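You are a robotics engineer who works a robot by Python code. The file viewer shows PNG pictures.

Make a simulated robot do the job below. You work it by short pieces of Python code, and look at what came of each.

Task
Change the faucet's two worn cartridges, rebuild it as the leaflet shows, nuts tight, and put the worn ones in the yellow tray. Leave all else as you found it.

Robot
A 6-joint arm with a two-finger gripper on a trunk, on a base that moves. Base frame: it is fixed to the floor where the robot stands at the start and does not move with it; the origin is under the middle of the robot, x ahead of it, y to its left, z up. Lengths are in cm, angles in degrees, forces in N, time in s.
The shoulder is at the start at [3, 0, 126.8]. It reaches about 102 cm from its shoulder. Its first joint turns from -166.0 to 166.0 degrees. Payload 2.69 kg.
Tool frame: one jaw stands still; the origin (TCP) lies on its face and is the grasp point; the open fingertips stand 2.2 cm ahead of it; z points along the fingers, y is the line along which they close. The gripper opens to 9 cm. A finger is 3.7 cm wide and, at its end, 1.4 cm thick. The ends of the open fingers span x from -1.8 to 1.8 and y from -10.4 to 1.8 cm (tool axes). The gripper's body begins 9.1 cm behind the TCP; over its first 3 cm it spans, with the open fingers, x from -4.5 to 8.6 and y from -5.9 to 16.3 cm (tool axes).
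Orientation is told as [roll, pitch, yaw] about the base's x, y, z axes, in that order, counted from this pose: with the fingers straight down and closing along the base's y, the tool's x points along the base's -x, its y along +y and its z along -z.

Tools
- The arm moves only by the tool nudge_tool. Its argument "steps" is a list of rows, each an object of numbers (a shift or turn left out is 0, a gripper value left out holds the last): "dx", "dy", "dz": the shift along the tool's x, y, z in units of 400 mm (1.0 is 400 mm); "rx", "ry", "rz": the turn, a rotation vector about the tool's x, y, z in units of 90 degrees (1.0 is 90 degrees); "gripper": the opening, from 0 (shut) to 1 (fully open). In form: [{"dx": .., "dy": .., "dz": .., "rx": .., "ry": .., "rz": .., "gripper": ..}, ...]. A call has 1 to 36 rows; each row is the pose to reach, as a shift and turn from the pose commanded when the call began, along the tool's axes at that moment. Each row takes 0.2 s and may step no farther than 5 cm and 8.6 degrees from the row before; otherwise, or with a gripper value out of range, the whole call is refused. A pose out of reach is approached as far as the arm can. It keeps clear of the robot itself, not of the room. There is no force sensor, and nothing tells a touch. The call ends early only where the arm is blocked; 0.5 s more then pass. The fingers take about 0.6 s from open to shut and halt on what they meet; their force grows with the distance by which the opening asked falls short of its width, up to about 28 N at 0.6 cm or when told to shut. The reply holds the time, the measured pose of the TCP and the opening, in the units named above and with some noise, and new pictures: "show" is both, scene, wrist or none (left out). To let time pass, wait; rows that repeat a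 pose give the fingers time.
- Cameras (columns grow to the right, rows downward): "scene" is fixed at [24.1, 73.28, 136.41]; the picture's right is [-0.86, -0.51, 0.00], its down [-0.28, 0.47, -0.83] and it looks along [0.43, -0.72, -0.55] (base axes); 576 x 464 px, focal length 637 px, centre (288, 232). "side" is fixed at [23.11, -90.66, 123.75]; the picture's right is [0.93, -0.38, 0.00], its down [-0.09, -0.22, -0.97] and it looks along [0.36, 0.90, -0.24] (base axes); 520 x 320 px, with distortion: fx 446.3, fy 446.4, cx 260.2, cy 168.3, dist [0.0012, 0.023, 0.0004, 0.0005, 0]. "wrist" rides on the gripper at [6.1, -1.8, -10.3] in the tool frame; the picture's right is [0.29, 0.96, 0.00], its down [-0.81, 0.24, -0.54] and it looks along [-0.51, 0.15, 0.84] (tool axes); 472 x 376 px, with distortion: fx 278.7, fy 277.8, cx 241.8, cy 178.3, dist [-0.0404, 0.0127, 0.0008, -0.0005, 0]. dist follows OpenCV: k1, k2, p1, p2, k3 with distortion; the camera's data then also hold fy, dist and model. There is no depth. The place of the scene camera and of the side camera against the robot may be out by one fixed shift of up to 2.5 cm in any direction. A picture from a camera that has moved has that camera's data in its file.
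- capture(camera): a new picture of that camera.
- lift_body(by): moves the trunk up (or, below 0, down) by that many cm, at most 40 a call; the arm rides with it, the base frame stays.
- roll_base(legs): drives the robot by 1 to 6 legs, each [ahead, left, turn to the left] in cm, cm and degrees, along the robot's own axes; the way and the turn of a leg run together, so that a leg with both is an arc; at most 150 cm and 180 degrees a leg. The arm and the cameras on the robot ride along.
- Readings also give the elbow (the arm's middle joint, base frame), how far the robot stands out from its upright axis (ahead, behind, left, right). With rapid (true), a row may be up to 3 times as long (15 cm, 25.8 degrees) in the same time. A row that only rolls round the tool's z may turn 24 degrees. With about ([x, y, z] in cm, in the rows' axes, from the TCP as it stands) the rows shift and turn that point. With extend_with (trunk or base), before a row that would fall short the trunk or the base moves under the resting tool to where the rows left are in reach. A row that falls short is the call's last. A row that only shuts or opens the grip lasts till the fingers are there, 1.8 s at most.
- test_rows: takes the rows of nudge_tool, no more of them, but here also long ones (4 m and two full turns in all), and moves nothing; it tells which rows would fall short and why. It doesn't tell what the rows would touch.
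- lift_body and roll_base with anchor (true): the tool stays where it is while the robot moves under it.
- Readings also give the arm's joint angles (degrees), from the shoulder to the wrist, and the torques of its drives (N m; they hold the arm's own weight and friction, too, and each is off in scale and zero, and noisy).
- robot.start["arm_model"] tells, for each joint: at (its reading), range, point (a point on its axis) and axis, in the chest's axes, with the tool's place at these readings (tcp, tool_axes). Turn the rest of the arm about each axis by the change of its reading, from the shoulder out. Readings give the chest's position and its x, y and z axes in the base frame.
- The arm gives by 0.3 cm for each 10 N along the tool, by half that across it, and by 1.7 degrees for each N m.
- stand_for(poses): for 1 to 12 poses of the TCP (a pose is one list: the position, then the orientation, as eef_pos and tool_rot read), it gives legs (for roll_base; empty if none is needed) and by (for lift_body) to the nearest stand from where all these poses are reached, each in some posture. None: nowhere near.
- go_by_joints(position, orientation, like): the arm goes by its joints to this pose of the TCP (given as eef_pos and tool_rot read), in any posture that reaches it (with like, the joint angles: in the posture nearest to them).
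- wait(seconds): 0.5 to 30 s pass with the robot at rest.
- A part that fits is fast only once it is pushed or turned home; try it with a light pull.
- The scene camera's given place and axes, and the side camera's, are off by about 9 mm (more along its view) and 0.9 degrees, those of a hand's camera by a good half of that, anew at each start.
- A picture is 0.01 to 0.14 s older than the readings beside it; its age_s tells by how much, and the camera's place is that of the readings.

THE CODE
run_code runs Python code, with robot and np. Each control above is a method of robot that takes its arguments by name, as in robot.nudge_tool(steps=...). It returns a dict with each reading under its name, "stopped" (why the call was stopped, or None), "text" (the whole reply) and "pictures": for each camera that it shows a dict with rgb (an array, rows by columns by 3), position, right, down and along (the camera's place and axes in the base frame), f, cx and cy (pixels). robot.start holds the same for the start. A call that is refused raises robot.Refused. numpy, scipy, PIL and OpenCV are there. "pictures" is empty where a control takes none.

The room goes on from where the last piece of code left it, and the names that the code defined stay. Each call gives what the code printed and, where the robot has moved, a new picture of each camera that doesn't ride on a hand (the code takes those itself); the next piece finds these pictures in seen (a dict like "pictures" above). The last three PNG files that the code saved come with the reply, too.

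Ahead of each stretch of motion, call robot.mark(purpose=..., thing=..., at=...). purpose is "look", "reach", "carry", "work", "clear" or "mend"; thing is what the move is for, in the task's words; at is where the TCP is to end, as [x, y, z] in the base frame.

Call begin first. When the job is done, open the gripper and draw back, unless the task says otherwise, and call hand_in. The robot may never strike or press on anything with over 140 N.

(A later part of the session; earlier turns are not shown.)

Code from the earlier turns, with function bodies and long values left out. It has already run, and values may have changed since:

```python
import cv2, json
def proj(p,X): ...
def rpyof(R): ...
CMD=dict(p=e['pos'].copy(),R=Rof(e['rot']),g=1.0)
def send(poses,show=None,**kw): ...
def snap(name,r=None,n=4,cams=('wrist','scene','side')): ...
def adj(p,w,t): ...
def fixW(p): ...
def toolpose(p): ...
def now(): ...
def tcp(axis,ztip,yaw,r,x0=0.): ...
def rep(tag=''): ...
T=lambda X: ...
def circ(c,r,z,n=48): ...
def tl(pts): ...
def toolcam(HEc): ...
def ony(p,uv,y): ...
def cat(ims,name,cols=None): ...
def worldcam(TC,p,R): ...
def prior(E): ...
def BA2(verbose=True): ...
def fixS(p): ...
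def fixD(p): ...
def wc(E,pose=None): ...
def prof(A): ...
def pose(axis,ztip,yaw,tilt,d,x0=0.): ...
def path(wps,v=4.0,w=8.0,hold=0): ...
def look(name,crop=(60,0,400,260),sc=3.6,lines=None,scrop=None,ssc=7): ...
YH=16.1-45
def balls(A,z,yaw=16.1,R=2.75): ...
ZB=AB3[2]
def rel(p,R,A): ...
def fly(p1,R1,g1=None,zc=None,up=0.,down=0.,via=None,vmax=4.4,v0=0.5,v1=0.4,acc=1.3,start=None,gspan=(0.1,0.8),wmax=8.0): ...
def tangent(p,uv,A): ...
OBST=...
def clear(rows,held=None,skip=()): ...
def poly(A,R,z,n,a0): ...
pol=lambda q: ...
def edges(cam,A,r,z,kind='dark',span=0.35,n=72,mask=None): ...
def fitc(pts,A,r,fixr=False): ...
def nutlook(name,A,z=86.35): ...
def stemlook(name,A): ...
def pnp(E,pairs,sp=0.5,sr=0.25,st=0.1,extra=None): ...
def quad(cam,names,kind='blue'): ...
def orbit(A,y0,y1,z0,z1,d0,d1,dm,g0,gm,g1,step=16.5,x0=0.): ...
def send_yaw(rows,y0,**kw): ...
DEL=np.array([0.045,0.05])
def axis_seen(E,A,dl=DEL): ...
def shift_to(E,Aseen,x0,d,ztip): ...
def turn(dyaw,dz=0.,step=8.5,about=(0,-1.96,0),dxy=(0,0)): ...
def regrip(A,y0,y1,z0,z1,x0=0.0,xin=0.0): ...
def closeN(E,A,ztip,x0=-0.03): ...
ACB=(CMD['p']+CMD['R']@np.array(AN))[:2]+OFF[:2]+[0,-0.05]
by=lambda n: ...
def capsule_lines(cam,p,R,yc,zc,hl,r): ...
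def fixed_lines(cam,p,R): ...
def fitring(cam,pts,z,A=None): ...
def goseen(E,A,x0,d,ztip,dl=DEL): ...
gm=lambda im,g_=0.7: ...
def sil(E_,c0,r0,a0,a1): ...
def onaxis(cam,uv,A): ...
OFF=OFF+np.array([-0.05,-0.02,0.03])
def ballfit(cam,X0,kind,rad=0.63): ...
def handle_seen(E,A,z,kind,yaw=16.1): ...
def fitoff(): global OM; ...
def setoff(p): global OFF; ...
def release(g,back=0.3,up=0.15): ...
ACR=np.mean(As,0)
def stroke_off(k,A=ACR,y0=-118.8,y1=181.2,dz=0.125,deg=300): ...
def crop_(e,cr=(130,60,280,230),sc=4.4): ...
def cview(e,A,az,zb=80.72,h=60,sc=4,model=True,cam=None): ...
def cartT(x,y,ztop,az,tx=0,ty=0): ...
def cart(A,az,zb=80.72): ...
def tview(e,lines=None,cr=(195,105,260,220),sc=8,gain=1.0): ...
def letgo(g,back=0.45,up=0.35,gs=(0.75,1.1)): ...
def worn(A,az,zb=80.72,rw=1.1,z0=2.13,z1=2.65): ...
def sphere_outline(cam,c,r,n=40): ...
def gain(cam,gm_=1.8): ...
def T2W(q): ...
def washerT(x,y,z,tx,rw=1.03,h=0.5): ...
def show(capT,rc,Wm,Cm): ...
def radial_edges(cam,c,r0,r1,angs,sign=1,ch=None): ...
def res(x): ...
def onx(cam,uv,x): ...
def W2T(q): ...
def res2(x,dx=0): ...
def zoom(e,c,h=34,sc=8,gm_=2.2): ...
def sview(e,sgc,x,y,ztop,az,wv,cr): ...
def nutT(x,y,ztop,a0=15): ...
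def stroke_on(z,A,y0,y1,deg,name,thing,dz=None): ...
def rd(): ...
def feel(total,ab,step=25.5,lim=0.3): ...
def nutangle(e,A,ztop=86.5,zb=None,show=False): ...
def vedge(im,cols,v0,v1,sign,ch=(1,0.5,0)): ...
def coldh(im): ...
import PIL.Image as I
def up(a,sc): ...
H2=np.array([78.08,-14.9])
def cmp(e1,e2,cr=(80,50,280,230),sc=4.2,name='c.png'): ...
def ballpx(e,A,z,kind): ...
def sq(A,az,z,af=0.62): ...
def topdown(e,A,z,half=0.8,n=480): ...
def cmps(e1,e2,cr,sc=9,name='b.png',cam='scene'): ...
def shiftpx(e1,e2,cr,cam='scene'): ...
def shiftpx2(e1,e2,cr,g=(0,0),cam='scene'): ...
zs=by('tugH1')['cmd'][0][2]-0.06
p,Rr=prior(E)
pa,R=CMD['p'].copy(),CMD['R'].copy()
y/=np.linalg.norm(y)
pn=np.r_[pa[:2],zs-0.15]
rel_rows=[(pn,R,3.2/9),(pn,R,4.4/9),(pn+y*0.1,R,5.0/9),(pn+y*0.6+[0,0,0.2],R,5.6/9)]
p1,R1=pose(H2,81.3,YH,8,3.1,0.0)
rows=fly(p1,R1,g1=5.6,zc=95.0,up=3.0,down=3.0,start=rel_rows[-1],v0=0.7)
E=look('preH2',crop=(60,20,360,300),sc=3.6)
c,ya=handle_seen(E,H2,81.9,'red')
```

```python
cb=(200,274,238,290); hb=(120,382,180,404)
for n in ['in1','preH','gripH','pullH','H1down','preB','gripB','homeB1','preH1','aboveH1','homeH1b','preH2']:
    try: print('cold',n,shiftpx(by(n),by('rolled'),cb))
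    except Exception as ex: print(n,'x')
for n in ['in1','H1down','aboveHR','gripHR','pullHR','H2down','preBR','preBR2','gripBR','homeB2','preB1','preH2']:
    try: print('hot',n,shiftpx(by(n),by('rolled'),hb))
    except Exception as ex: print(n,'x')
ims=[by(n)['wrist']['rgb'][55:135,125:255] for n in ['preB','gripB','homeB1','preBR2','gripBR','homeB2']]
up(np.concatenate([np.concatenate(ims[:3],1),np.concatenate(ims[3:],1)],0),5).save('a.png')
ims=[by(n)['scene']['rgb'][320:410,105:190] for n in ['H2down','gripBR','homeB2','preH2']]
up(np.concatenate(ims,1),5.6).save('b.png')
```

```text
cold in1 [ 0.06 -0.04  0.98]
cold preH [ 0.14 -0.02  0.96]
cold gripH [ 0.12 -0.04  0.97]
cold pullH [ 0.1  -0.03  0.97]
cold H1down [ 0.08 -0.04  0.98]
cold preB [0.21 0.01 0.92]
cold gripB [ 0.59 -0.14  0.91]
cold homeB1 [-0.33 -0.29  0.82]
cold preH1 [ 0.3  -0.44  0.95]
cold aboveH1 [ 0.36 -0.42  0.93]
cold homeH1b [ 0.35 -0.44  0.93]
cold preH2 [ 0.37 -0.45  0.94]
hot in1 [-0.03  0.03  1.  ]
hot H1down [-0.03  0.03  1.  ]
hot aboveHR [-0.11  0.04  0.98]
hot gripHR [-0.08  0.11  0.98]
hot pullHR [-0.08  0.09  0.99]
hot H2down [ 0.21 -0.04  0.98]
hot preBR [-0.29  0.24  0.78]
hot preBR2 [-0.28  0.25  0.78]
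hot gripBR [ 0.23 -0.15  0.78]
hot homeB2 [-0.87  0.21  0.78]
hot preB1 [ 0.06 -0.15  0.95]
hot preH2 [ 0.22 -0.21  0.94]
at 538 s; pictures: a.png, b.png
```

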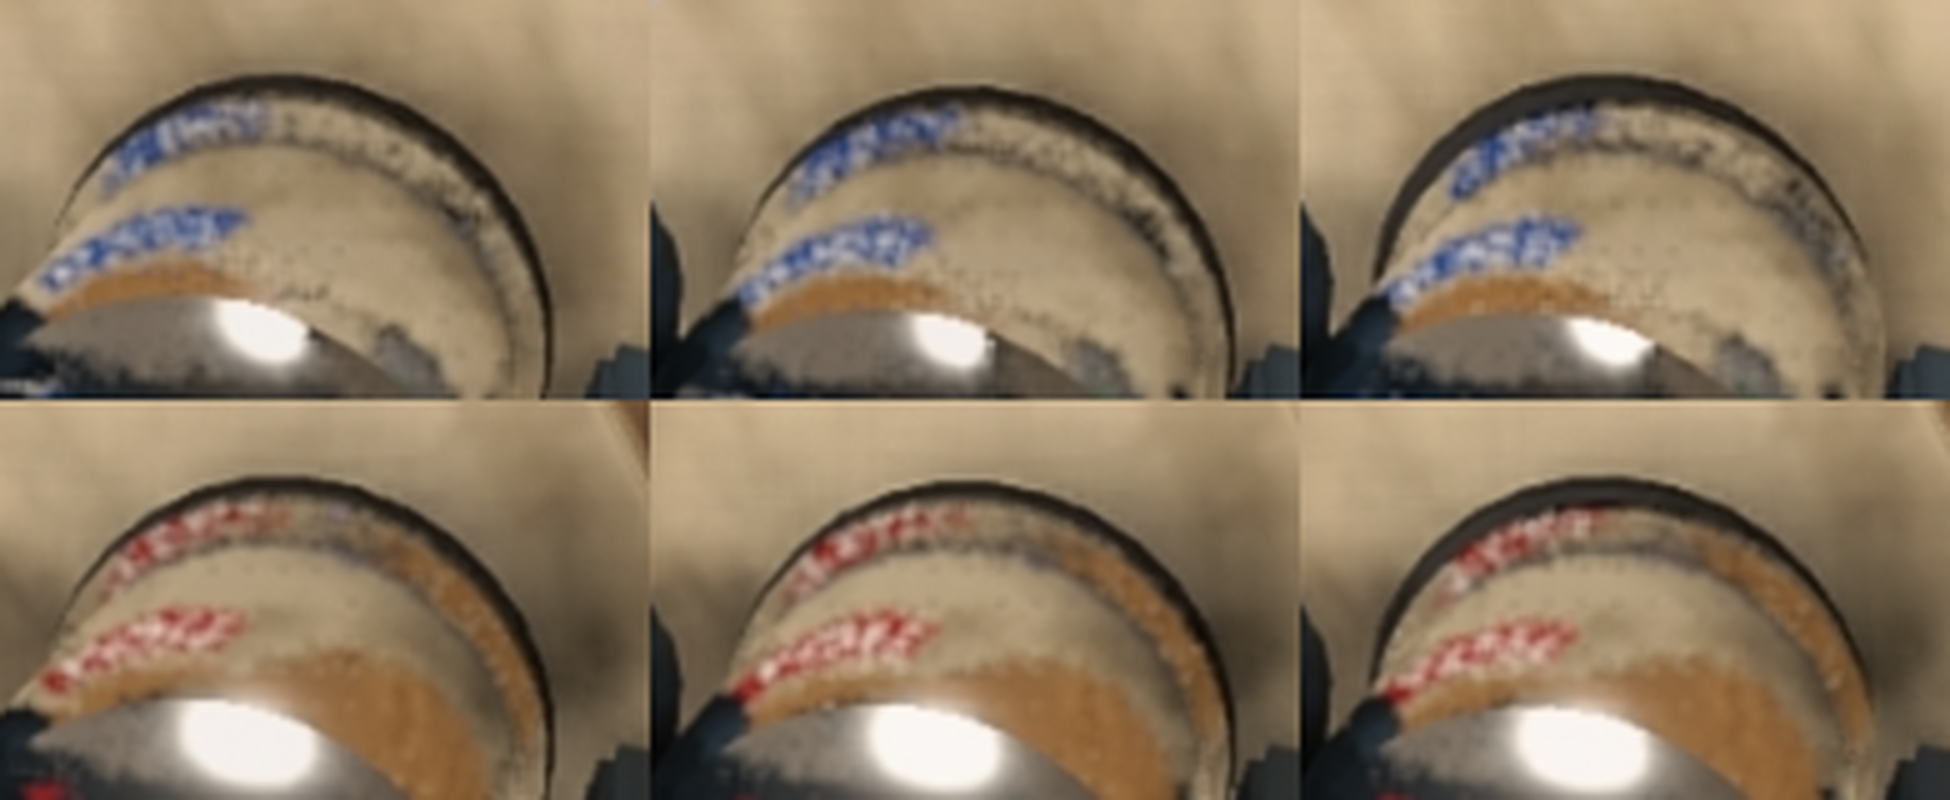

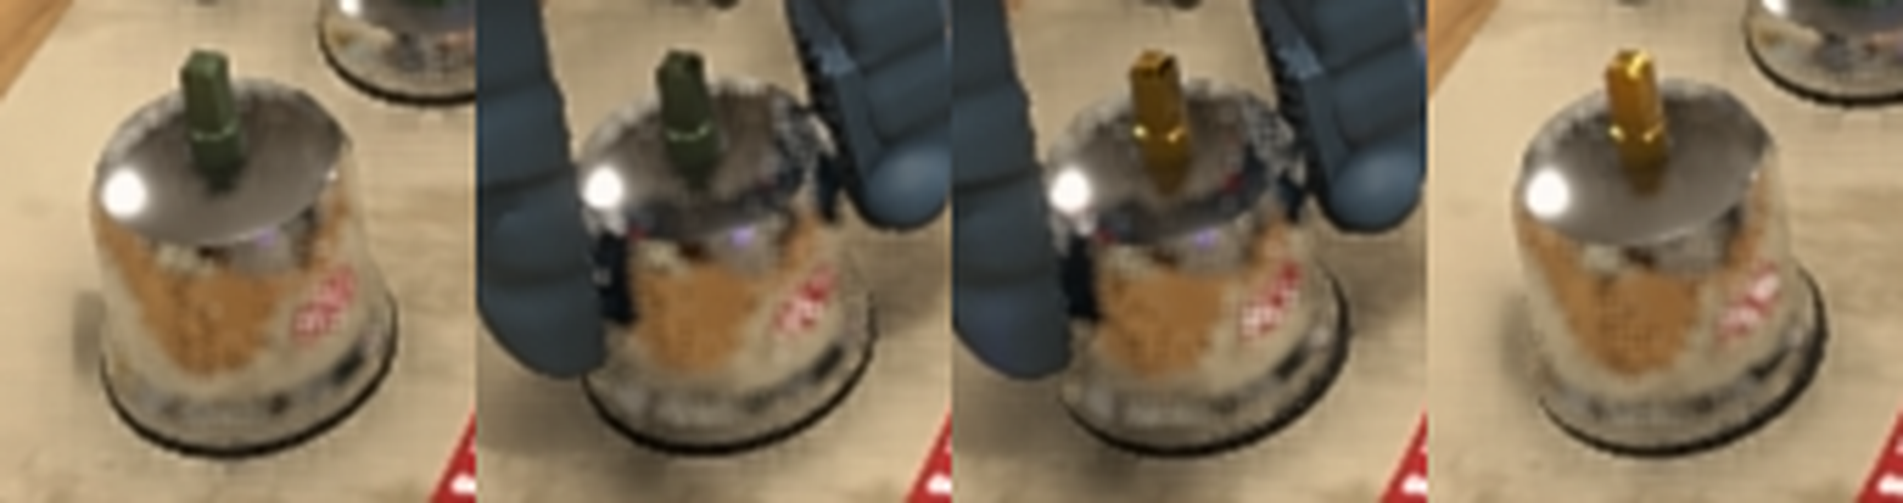

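```python
def ringfit(e,A):
    w=wc(e); A0=axis_seen(e,A,0*DEL); im=w['rgb'].astype(np.float32).mean(2); out=[]
    yaw=rpyof(prior(e)[1])[2]
    for az in np.arange(-60,61,6)+yaw+180-12:
        u=np.array([np.cos(np.radians(az)),np.sin(np.radians(az))]); rs=np.linspace(2.3,3.3,101)
        P=np.c_[A0+rs[:,None]*u,np.full(101,82.4)]; uv=proj(w,P)
        v=cv2.remap(im,(uv[:,0]-.5).astype(np.float32)[None],(uv[:,1]-.5).astype(np.float32)[None],cv2.INTER_LINEAR)[0]
        bg=np.median(v[80:]); k=30+np.argmin(v[30:70]); ins=np.percentile(v[max(k-32,0):k],85)
        ref=np.where(np.arange(101)>k,bg,ins); dark=np.clip((ref-v)/(ref-48),0,1); m=np.abs(np.arange(101)-k)<16
        out.append((az,dark[m].sum()*0.01))
    out=np.array(out); M=np.c_[np.ones(len(out)),np.sin(np.radians(out[:,0]-(yaw+168)))]
    c=np.linalg.lstsq(M,out[:,1],rcond=None)[0]; return np.round(c,3)
for n in ['preH','gripH','pullH','preB','gripB','homeB1','aboveH1','homeH1','tugH1c']: print('cold',n,ringfit(by(n),ACB))
for n in ['aboveHR','gripHR','pullHR','preBR','preBR2','gripBR','homeB2']: print('hot',n,ringfit(by(n),ACR))
```

```text
cold preH [0.18 0.06]
cold gripH [0.18 0.07]
cold pullH [0.17 0.06]
cold preB [0.22 0.01]
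cold gripB [0.22 0.01]
cold homeB1 [0.19 0.12]
cold aboveH1 [0.22 0.05]
cold homeH1 [0.22 0.04]
cold tugH1c [0.23 0.05]
hot aboveHR [0.17 0.01]
hot gripHR [0.18 0.05]
hot pullHR [0.17 0.05]
hot preBR [ 0.22 -0.02]
hot preBR2 [ 0.22 -0.02]
hot gripBR [ 0.21 -0.04]
hot homeB2 [0.21 0.08]
at 538 s; pictures: none, as the robot has not moved
```

```python
def tile(names,cr,sc,name,ncol=3,lines=True):
    ims=[]
    for n in names:
        im=np.array(up(by(n)['wrist']['rgb'][cr[1]:cr[3],cr[0]:cr[2]],sc))
        if lines:
            for x in (140,238): cv2.line(im,(int((x-cr[0])*sc),0),(int((x-cr[0])*sc),im.shape[0]),(0,255,0),1)
            for y in (75,116,206): cv2.line(im,(0,int((y-cr[1])*sc)),(im.shape[1],int((y-cr[1])*sc)),(0,255,0),1)
        cv2.putText(im,n,(5,20),0,0.7,(255,255,0),2); ims.append(im)
    while len(ims)%ncol: ims.append(ims[0]*0)
    I.fromarray(np.concatenate([np.concatenate(ims[i:i+ncol],1) for i in range(0,len(ims),ncol)],0)).save(name)
tile(['gripB','pullB','B1down','gripB1','lowB1','homeB1'],(115,60,255,220),4.5,'a.png')
tile(['gripBR','B2down','gripB2','aboveB2','lowB2','homeB2'],(115,60,255,220),4.5,'b.png')
for n in ['preB','gripB','pullB','B1down','gripBR','B2down','homeB1','homeB2']:
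    e=by(n); print(n,np.round(prior(e)[0]-e['cmd'][0],2),rpyof(prior(e)[1]),e['width'],e['tq'])
```

```text
preB [-0.13  0.07 -0.02] [  0.84   0.04 -28.82] 5.83 [-0.17, -35.07, -0.36, -5.22, -0.05, -0.46, -0.26]
gripB [-0.2   0.18 -0.  ] [  0.93  -0.04 -28.69] 5.06 [0.04, -33.41, -0.37, -4.18, -0.22, 0.06, -0.15]
pullB [-0.16  0.06 -0.01] [  1.08  -0.12 -28.84] 5.06 [0.83, -35.46, -0.62, -5.36, -0.27, -0.07, -0.22]
B1down [-0.11 -0.12  0.04] [  1.04  -0.03 -28.85] 5.06 [-0.99, -38.06, -0.1, -6.85, -0.12, -0.49, -0.2]
gripBR [-0.16  0.2  -0.07] [  0.9   -0.17 -28.75] 5.08 [-1.02, -35.43, -0.32, -6.53, -0.06, -0.43, -0.21]
B2down [-0.19  0.1   0.21] [  0.97  -0.07 -28.64] 5.08 [-0.17, -39.13, -0.23, -8.0, 0.04, -0.35, -0.21]
homeB1 [-0.08  0.14  0.01] [  0.92  -0.12 -28.92] 5.11 [0.73, -33.43, -0.64, -5.12, -0.13, -0.33, -0.22]
homeB2 [-0.    0.13  0.28] [  0.9   -0.04 -29.08] 5.1 [-0.84, -31.85, -0.25, -5.96, -0.04, -0.88, -0.24]
at 538 s; pictures: a.png, b.png
```

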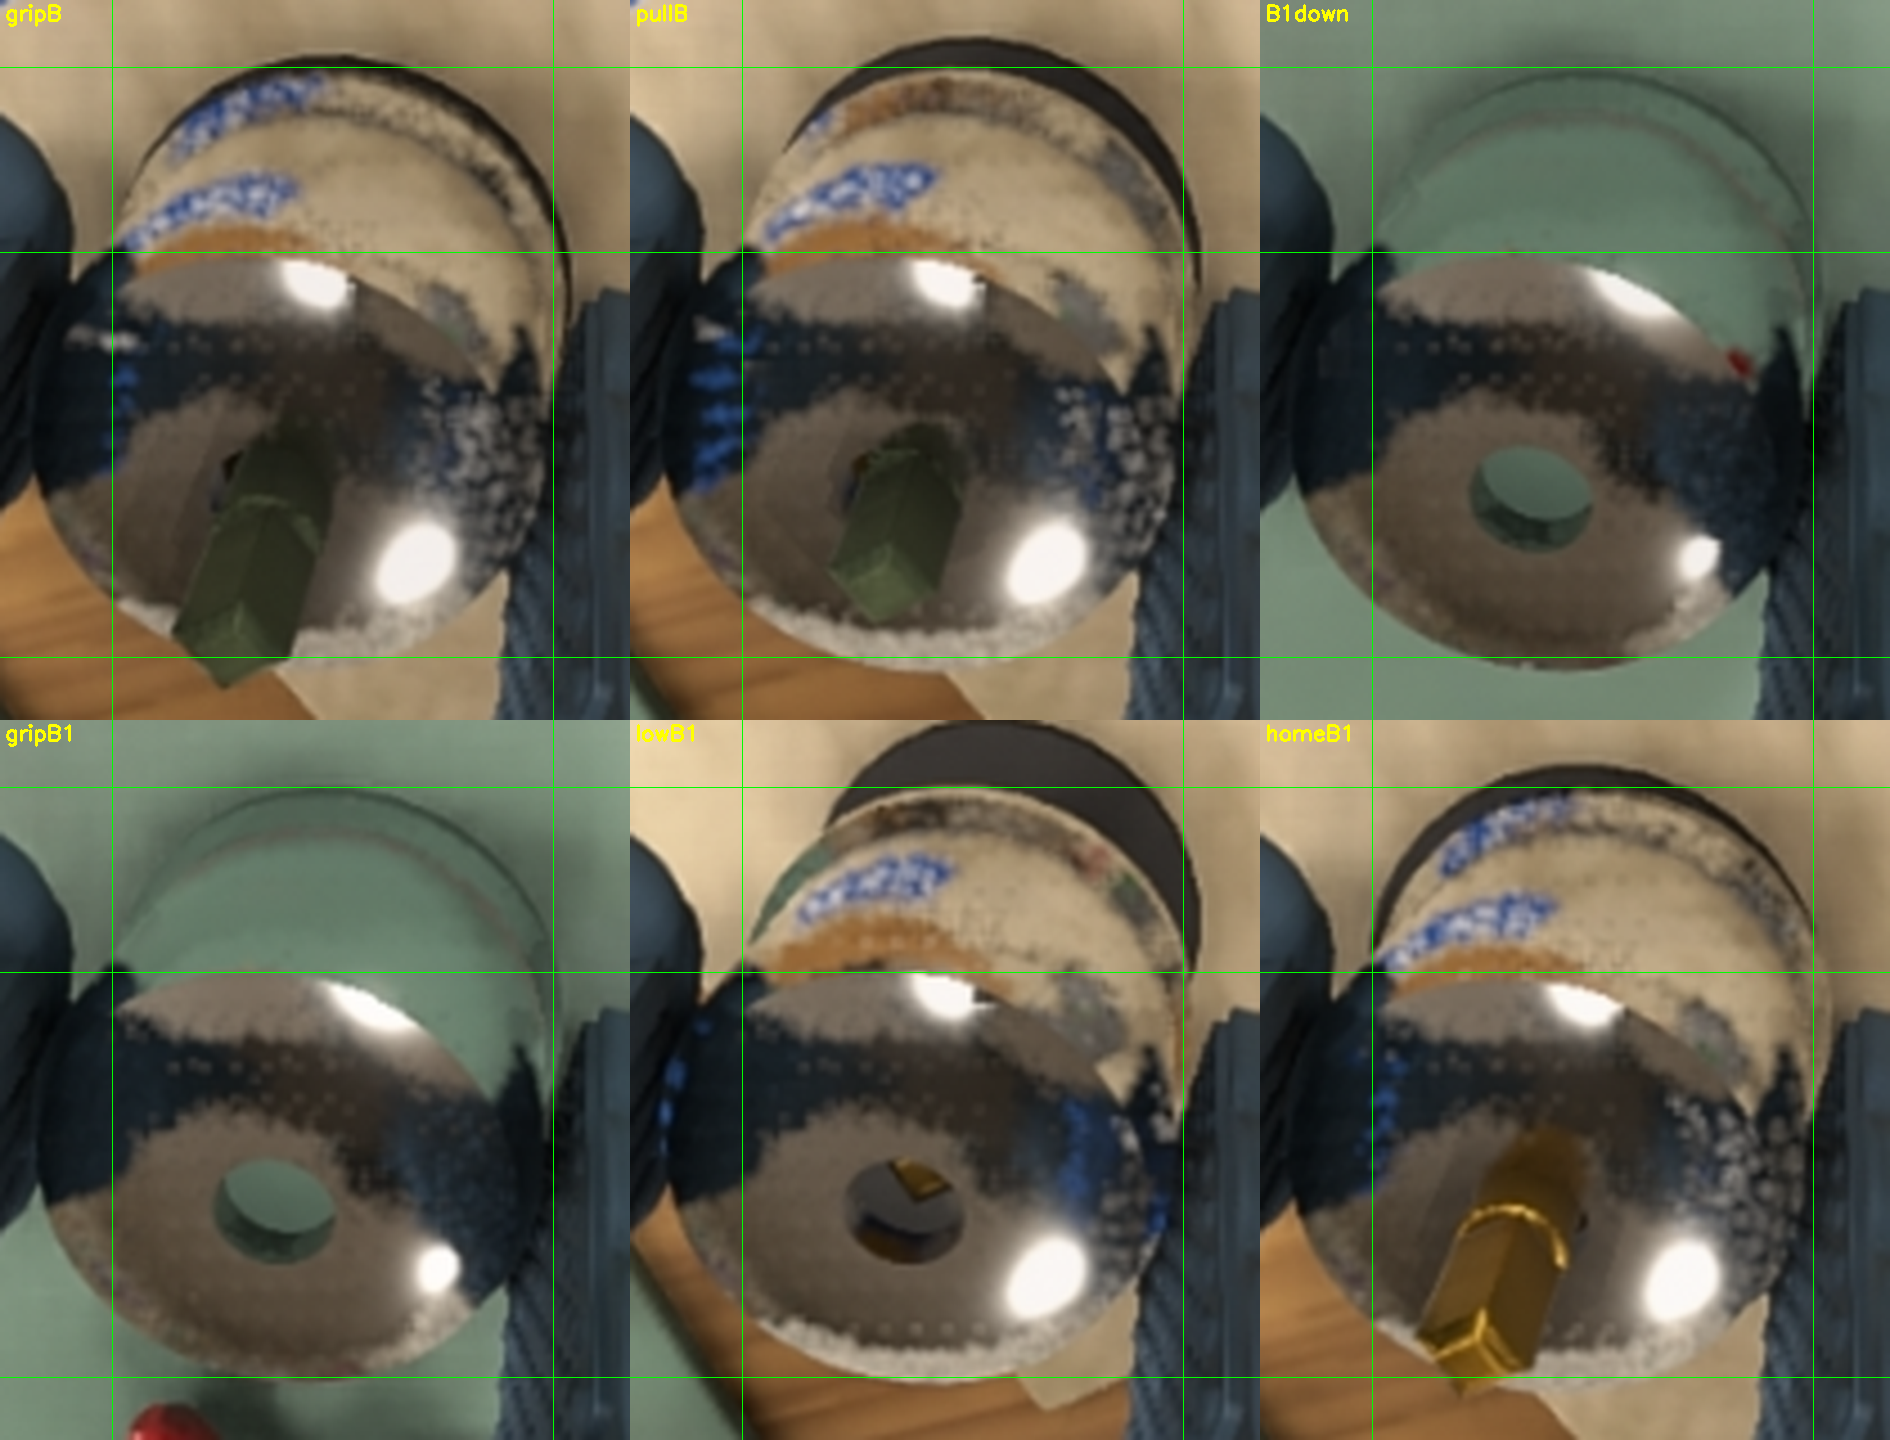

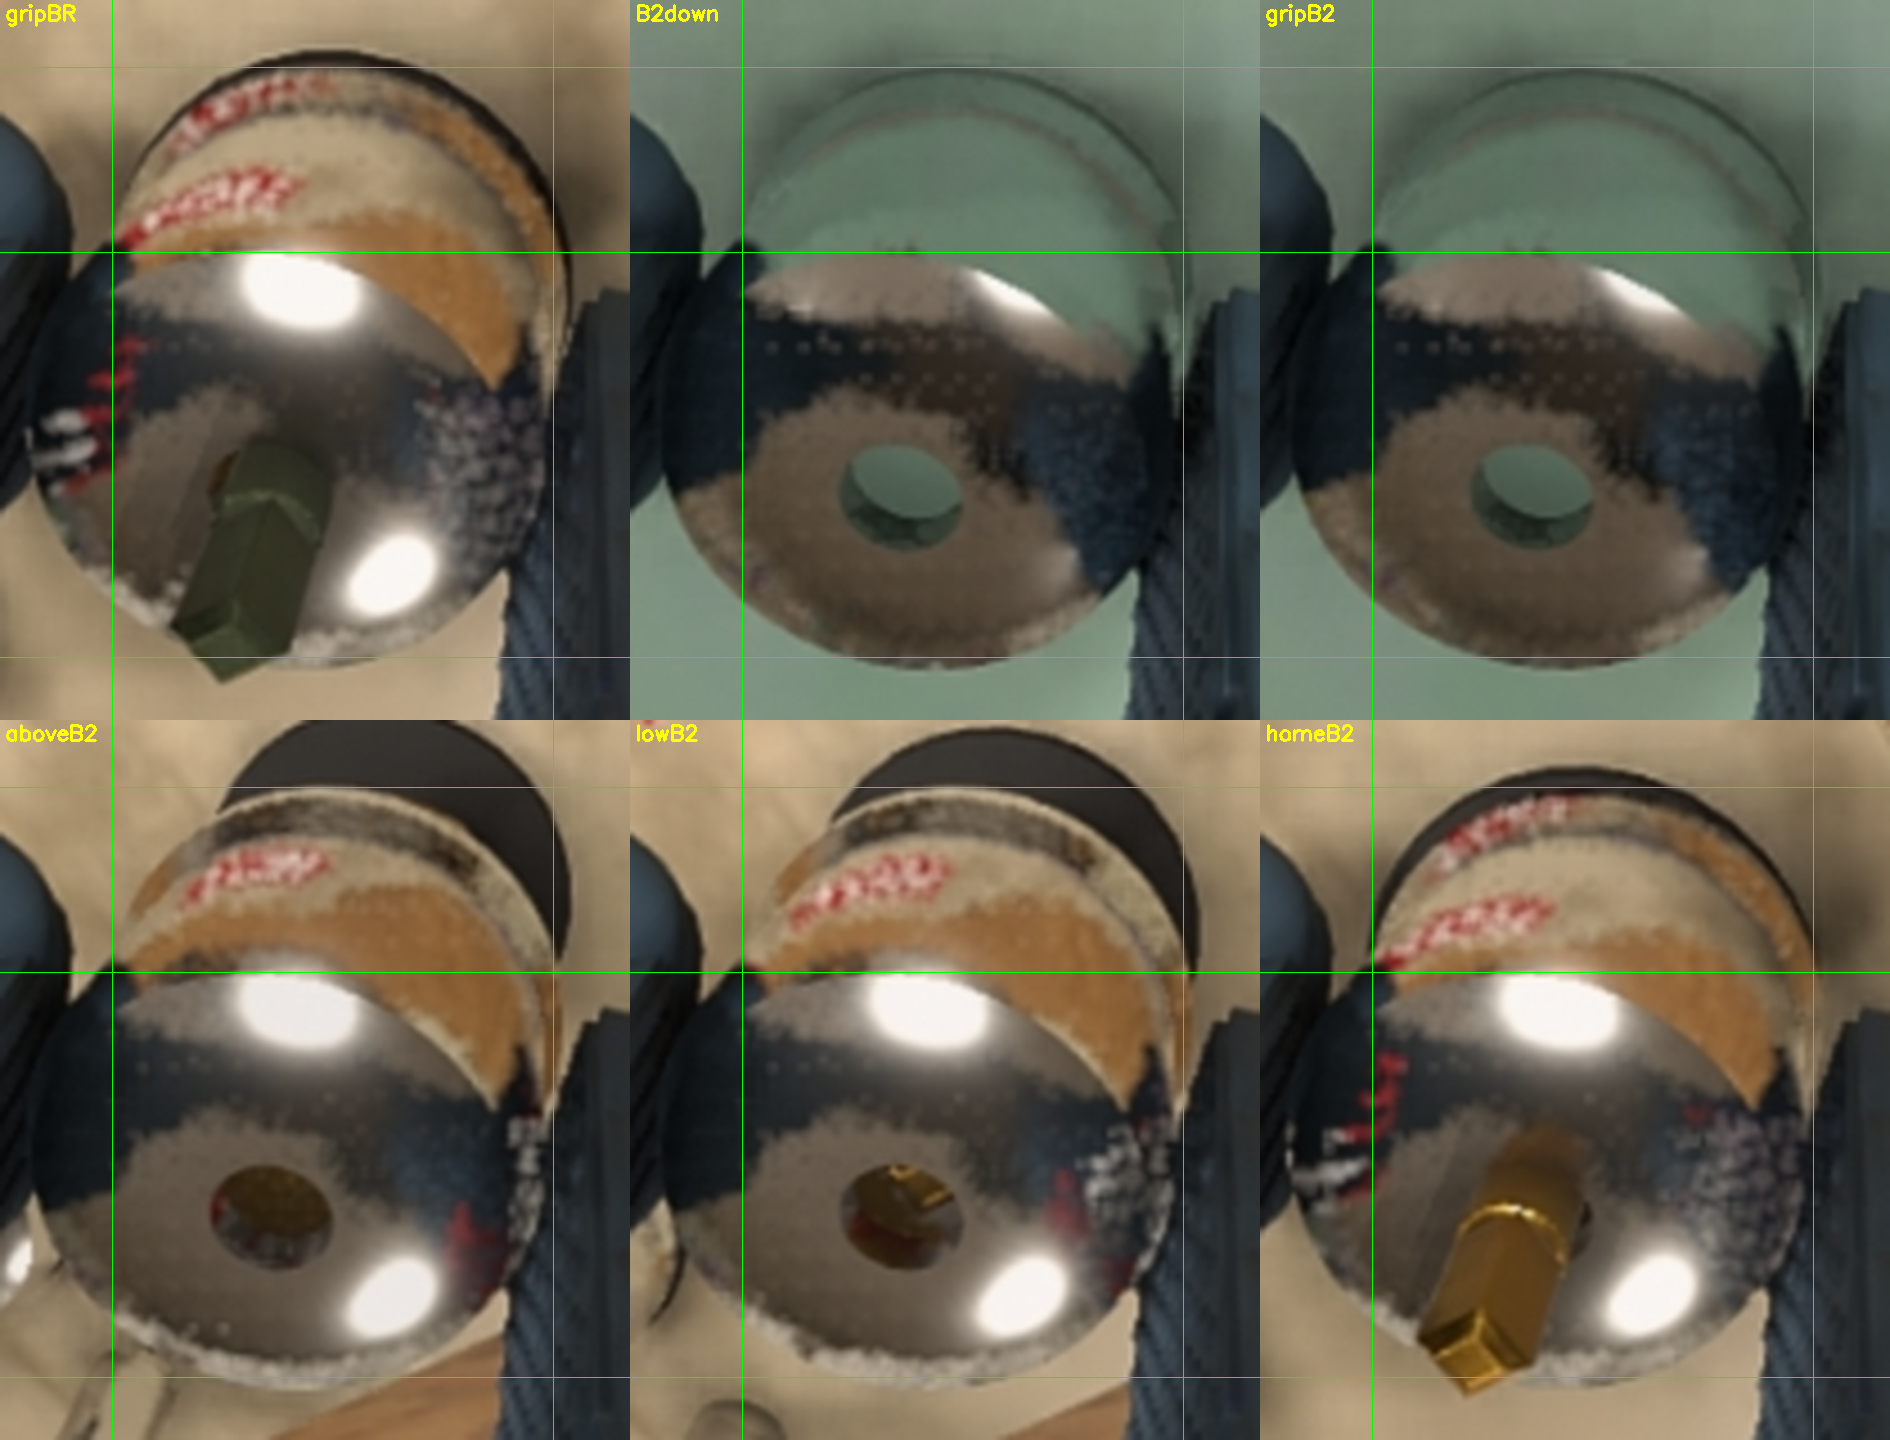

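```python
pa,R=CMD['p'].copy(),CMD['R'].copy()
dv=shift_to(E,c,-0.06,2.48,81.0); print(dv)
r=send([(pa+dv*0.6,R,5.2/9),(pa+dv,R,4.8/9),(pa+dv,R,4.4/9),(pa+dv,R,3.2/9),(pa+dv,R,3.2/9)])
E=look('gripH2',crop=(60,20,360,300),sc=3.6)
c,ya=handle_seen(E,H2,81.9,'red'); print(rel(*prior(E),c))
print(ballpx(E,H2,81.9,'red')-ballpx(by('gripHR'),ACR,ZB,'red'))
cmp(E,by('gripHR'))
tile(['preB','gripB','preBR2','gripBR'],(140,135,200,215),8,'b.png',ncol=4,lines=False)
```

```text
[-0.4  -0.48 -0.32]
gripH2 t 540.0 tool [ 78.98 -12.77  83.22] [  7.65  -0.14 -28.64] cmd+off [ 79.03 -12.93  83.16] [  8.    0.  -28.9] d [-0.05  0.16  0.06] w 4.32 tq [-0.43, -38.46, -0.5, -7.46, 0.12, -0.23, -0.19]
handle [ 77.93 -14.66] R [2.8  2.76 2.76 2.74] yaw 16.1
{'x0': np.float64(0.02), 'd': np.float64(2.45), 'ztip': np.float64(81.04), 'rpy': array([  7.65,  -0.14, -28.64])}
[[-0.71 -2.69]
 [ 0.1  -2.12]
 [ 0.95 -1.09]
 [ 1.32 -1.33]]
at 540 s; pictures: scene, side, a.png, c.png, b.png
```

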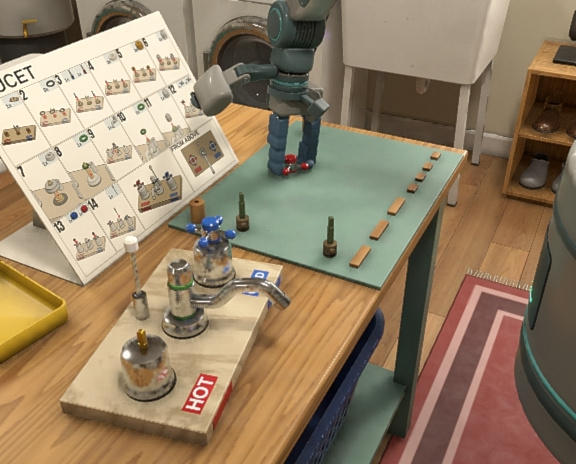

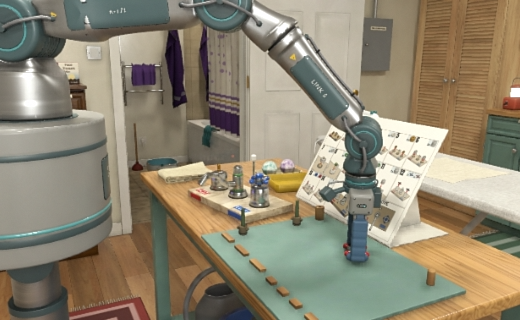

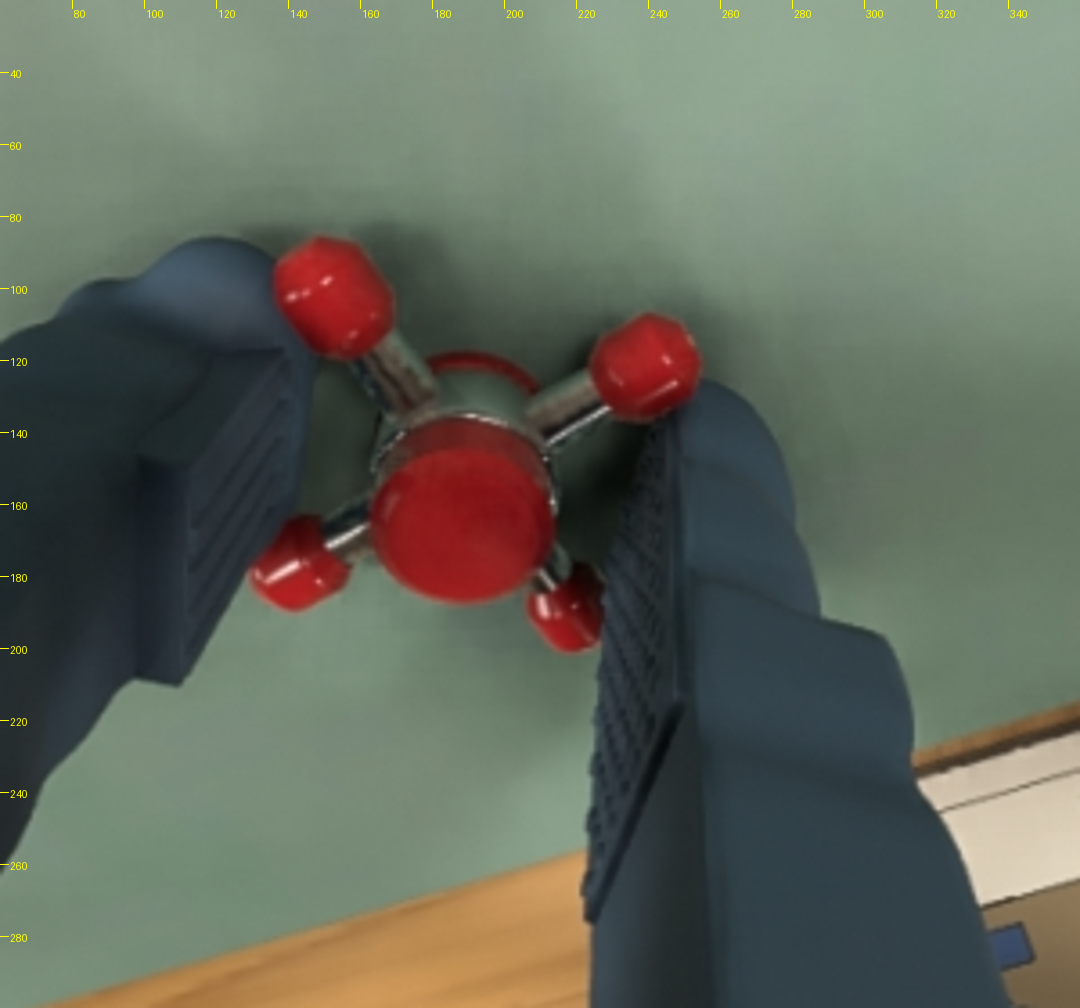

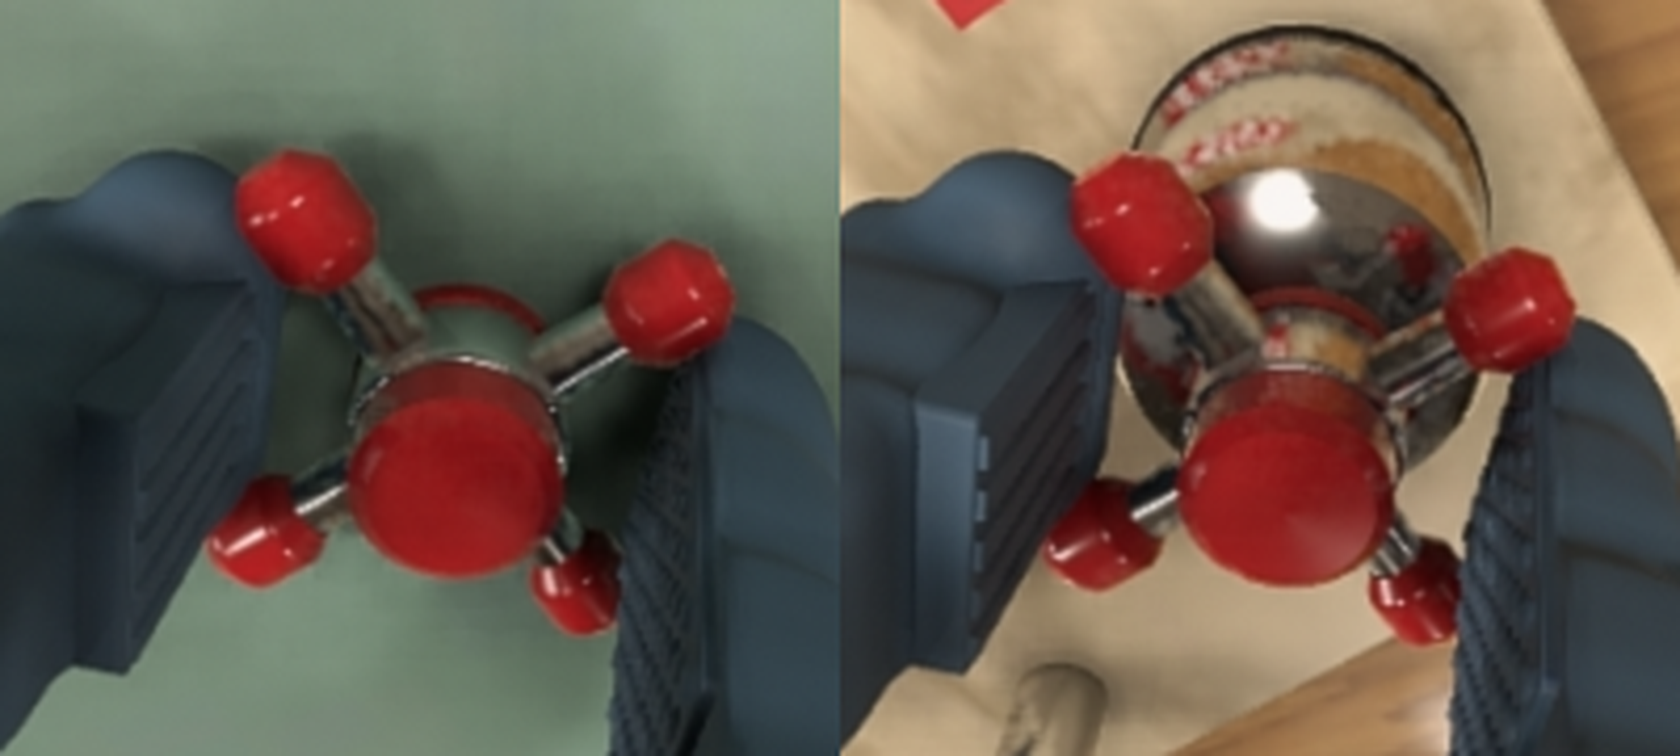

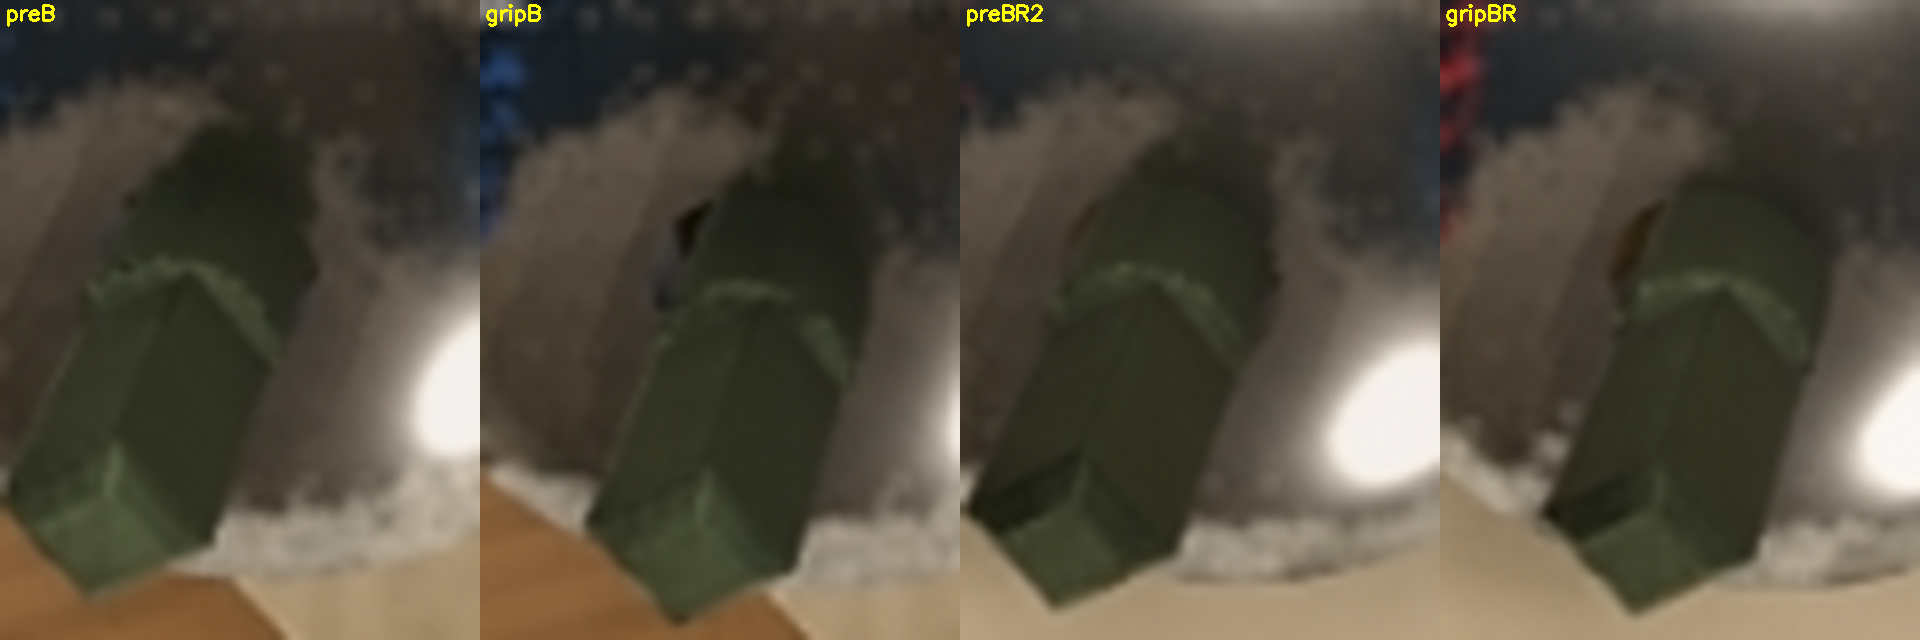

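```python
OBST.pop('H2')
setoff(ACR)
p1,R1=pose(ACR,90.75,YH-0.1,8,2.40,0.0)
rows=fly(p1,R1,zc=97.3,up=2.5,down=1.2,v1=0.3)
gap=clear(rows,held=((0,-2.5,2.5),3.4),skip=('bellR','valveR','nutR','stemR'))
print(np.array([r_[0]+OFF for r_ in rows]))
if gap>1.5:
    robot.mark(purpose='carry',thing='hot handle',at=[float(x) for x in p1-[0,0,2.0]])
    r=send(rows)
    E=look('aboveH2',crop=(60,20,360,300),sc=3.6)
    As=axis_seen(E,ACR); print(As,rel(*prior(E),As))
    cmp(E,by('aboveH1'),cr=(80,30,280,230))
```

```text
rows 21 gaps {'col': 2.4, 'knob': 1.3, 'sp2': 3.0}
[[ 79.09 -12.76  83.64]
 [ 79.09 -12.76  84.63]
 [ 79.09 -12.74  86.49]
 [ 78.94 -12.21  90.07]
 [ 78.44 -10.31  93.85]
 [ 77.54  -6.95  96.29]
 [ 76.46  -2.91  97.23]
 [ 75.35   1.23  97.3 ]
 [ 74.24   5.38  97.3 ]
 [ 73.13   9.52  97.3 ]
 [ 72.03  13.67  97.3 ]
 [ 70.92  17.82  97.3 ]
 [ 69.81  21.96  97.3 ]
 [ 68.7   26.11  97.3 ]
 [ 67.59  30.26  97.3 ]
 [ 66.48  34.4   97.28]
 [ 65.5   38.09  96.85]
 [ 64.85  40.52  95.6 ]
 [ 64.7   41.09  94.01]
 [ 64.7   41.09  93.32]
 [ 64.7   41.09  92.93]]
at 540 s; pictures: none, as the robot has not moved
```

```python
rows=fly(p1,R1,zc=97.8,up=2.5,down=1.2,v1=0.3,via=[(66.2,27,97.8)])
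gap=clear(rows,held=((0,-2.5,2.5),3.4),skip=('bellR','valveR','nutR','stemR'))
if gap>1.5:
    robot.mark(purpose='carry',thing='hot handle',at=[float(x) for x in p1-[0,0,2.0]])
    r=send(rows)
    E=look('aboveH2',crop=(60,20,360,300),sc=3.6)
    As=axis_seen(E,ACR); print(As,rel(*prior(E),As))
    cmp(E,by('aboveH1'),cr=(80,30,280,230))
```

```text
rows 21 gaps {'col': 2.9, 'knob': 2.7}
aboveH2 t 545.2 tool [64.68 40.98 93.08] [  8.05  -0.05 -28.77] cmd+off [64.7  41.09 92.93] [  8.   0. -29.] d [-0.01 -0.1   0.15] w 4.32 tq [-0.55, -34.55, -0.51, -6.0, -0.04, -0.39, -0.22]
[63.69 39.15] {'x0': np.float64(-0.01), 'd': np.float64(2.4), 'ztip': np.float64(90.9), 'rpy': array([  8.05,  -0.05, -28.77])}
at 545 s; pictures: scene, side, a.png, b.png, c.png
```

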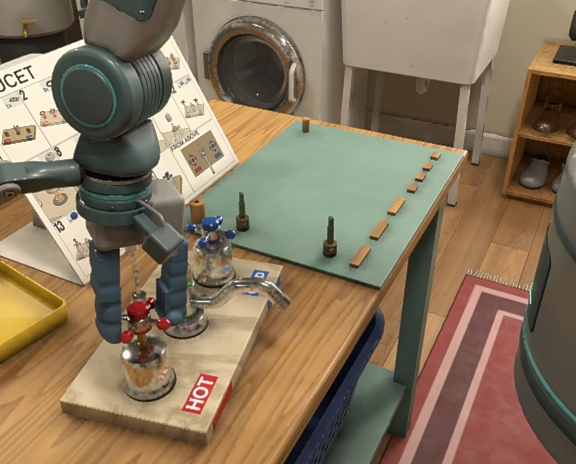

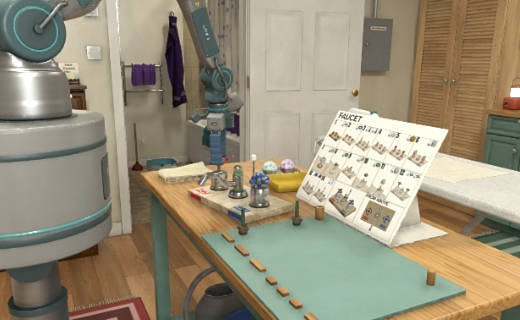

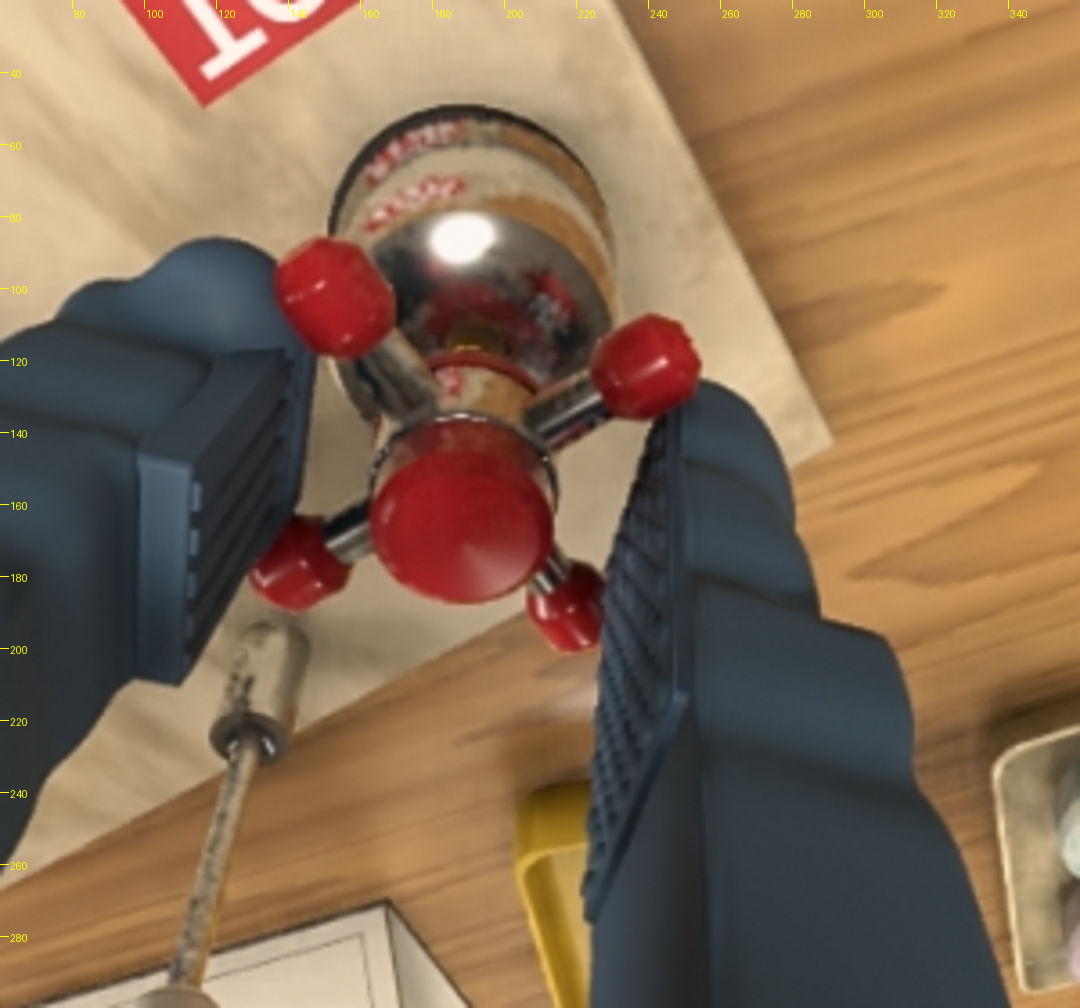

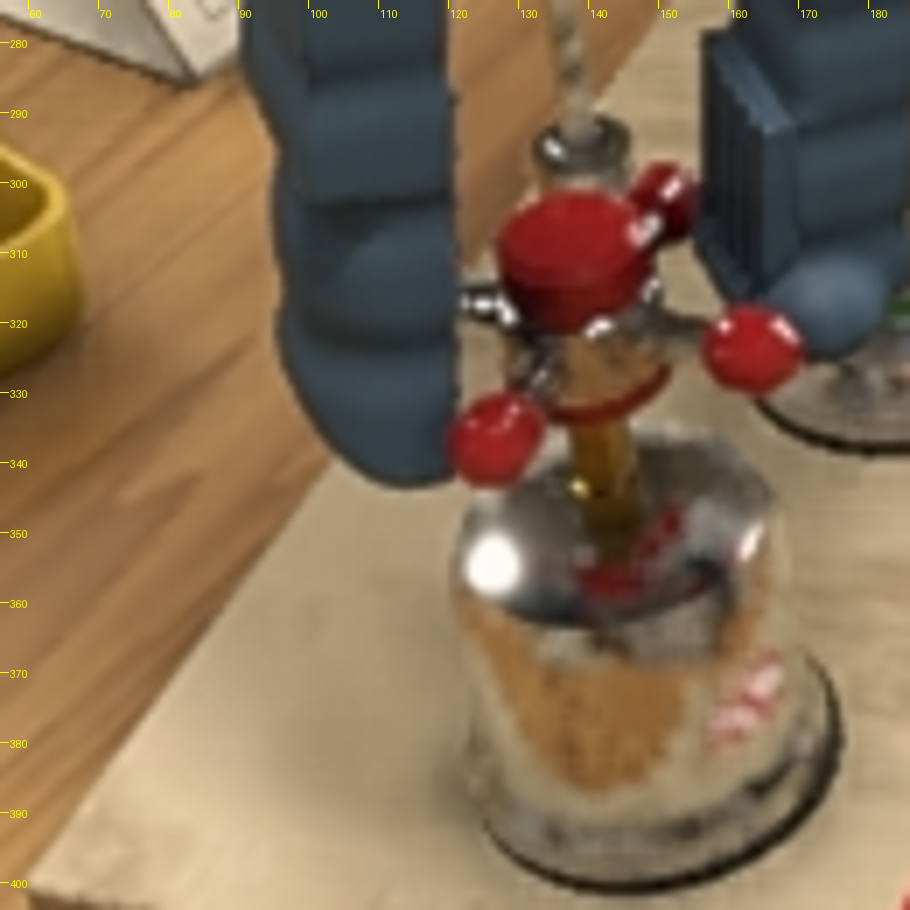

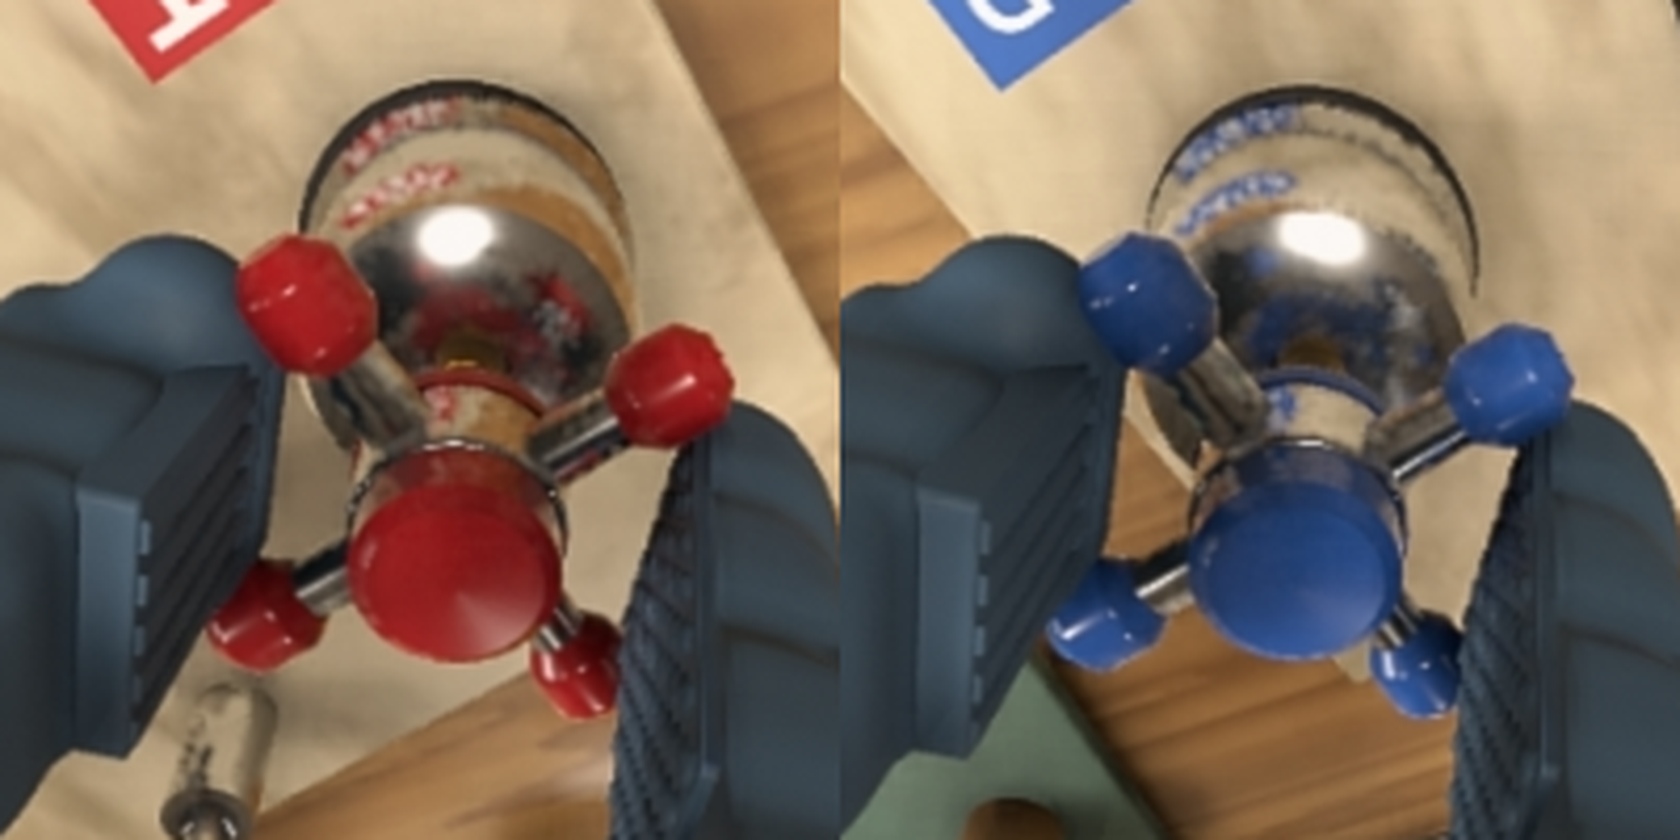

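```python
pa,R=CMD['p'].copy(),CMD['R'].copy()
rows=[(pa+[0,0,-z],R,CMD['g']) for z in (0.25,0.5,0.72,0.95,1.2)]
r=send(rows)
E=look('inH2',crop=(60,20,360,300),sc=3.6)
As=axis_seen(E,ACR); print(As,rel(*prior(E),As))
print(ballpx(E,ACR,ZB+prior(E)[0][2]-90.98,'red')-ballpx(by('gripH2'),H2,81.9,'red'))
cmp(E,by('pullHR'),cr=(80,30,280,230))
```

```text
inH2 t 546.4 tool [64.73 41.1  91.72] [  8.12  -0.03 -28.88] cmd+off [64.7  41.09 91.73] [  8.   0. -29.] d [ 0.03  0.01 -0.01] w 4.32 tq [0.74, -32.89, -0.79, -5.3, -0.18, -0.61, -0.24]
[63.76 39.26] {'x0': np.float64(-0.04), 'd': np.float64(2.39), 'ztip': np.float64(89.54), 'rpy': array([  8.12,  -0.03, -28.88])}
[[-0.62 -3.21]
 [-0.02  0.12]
 [ 0.55  0.55]
 [-0.28 -1.18]]
at 546 s; pictures: scene, side, a.png, b.png, c.png
```

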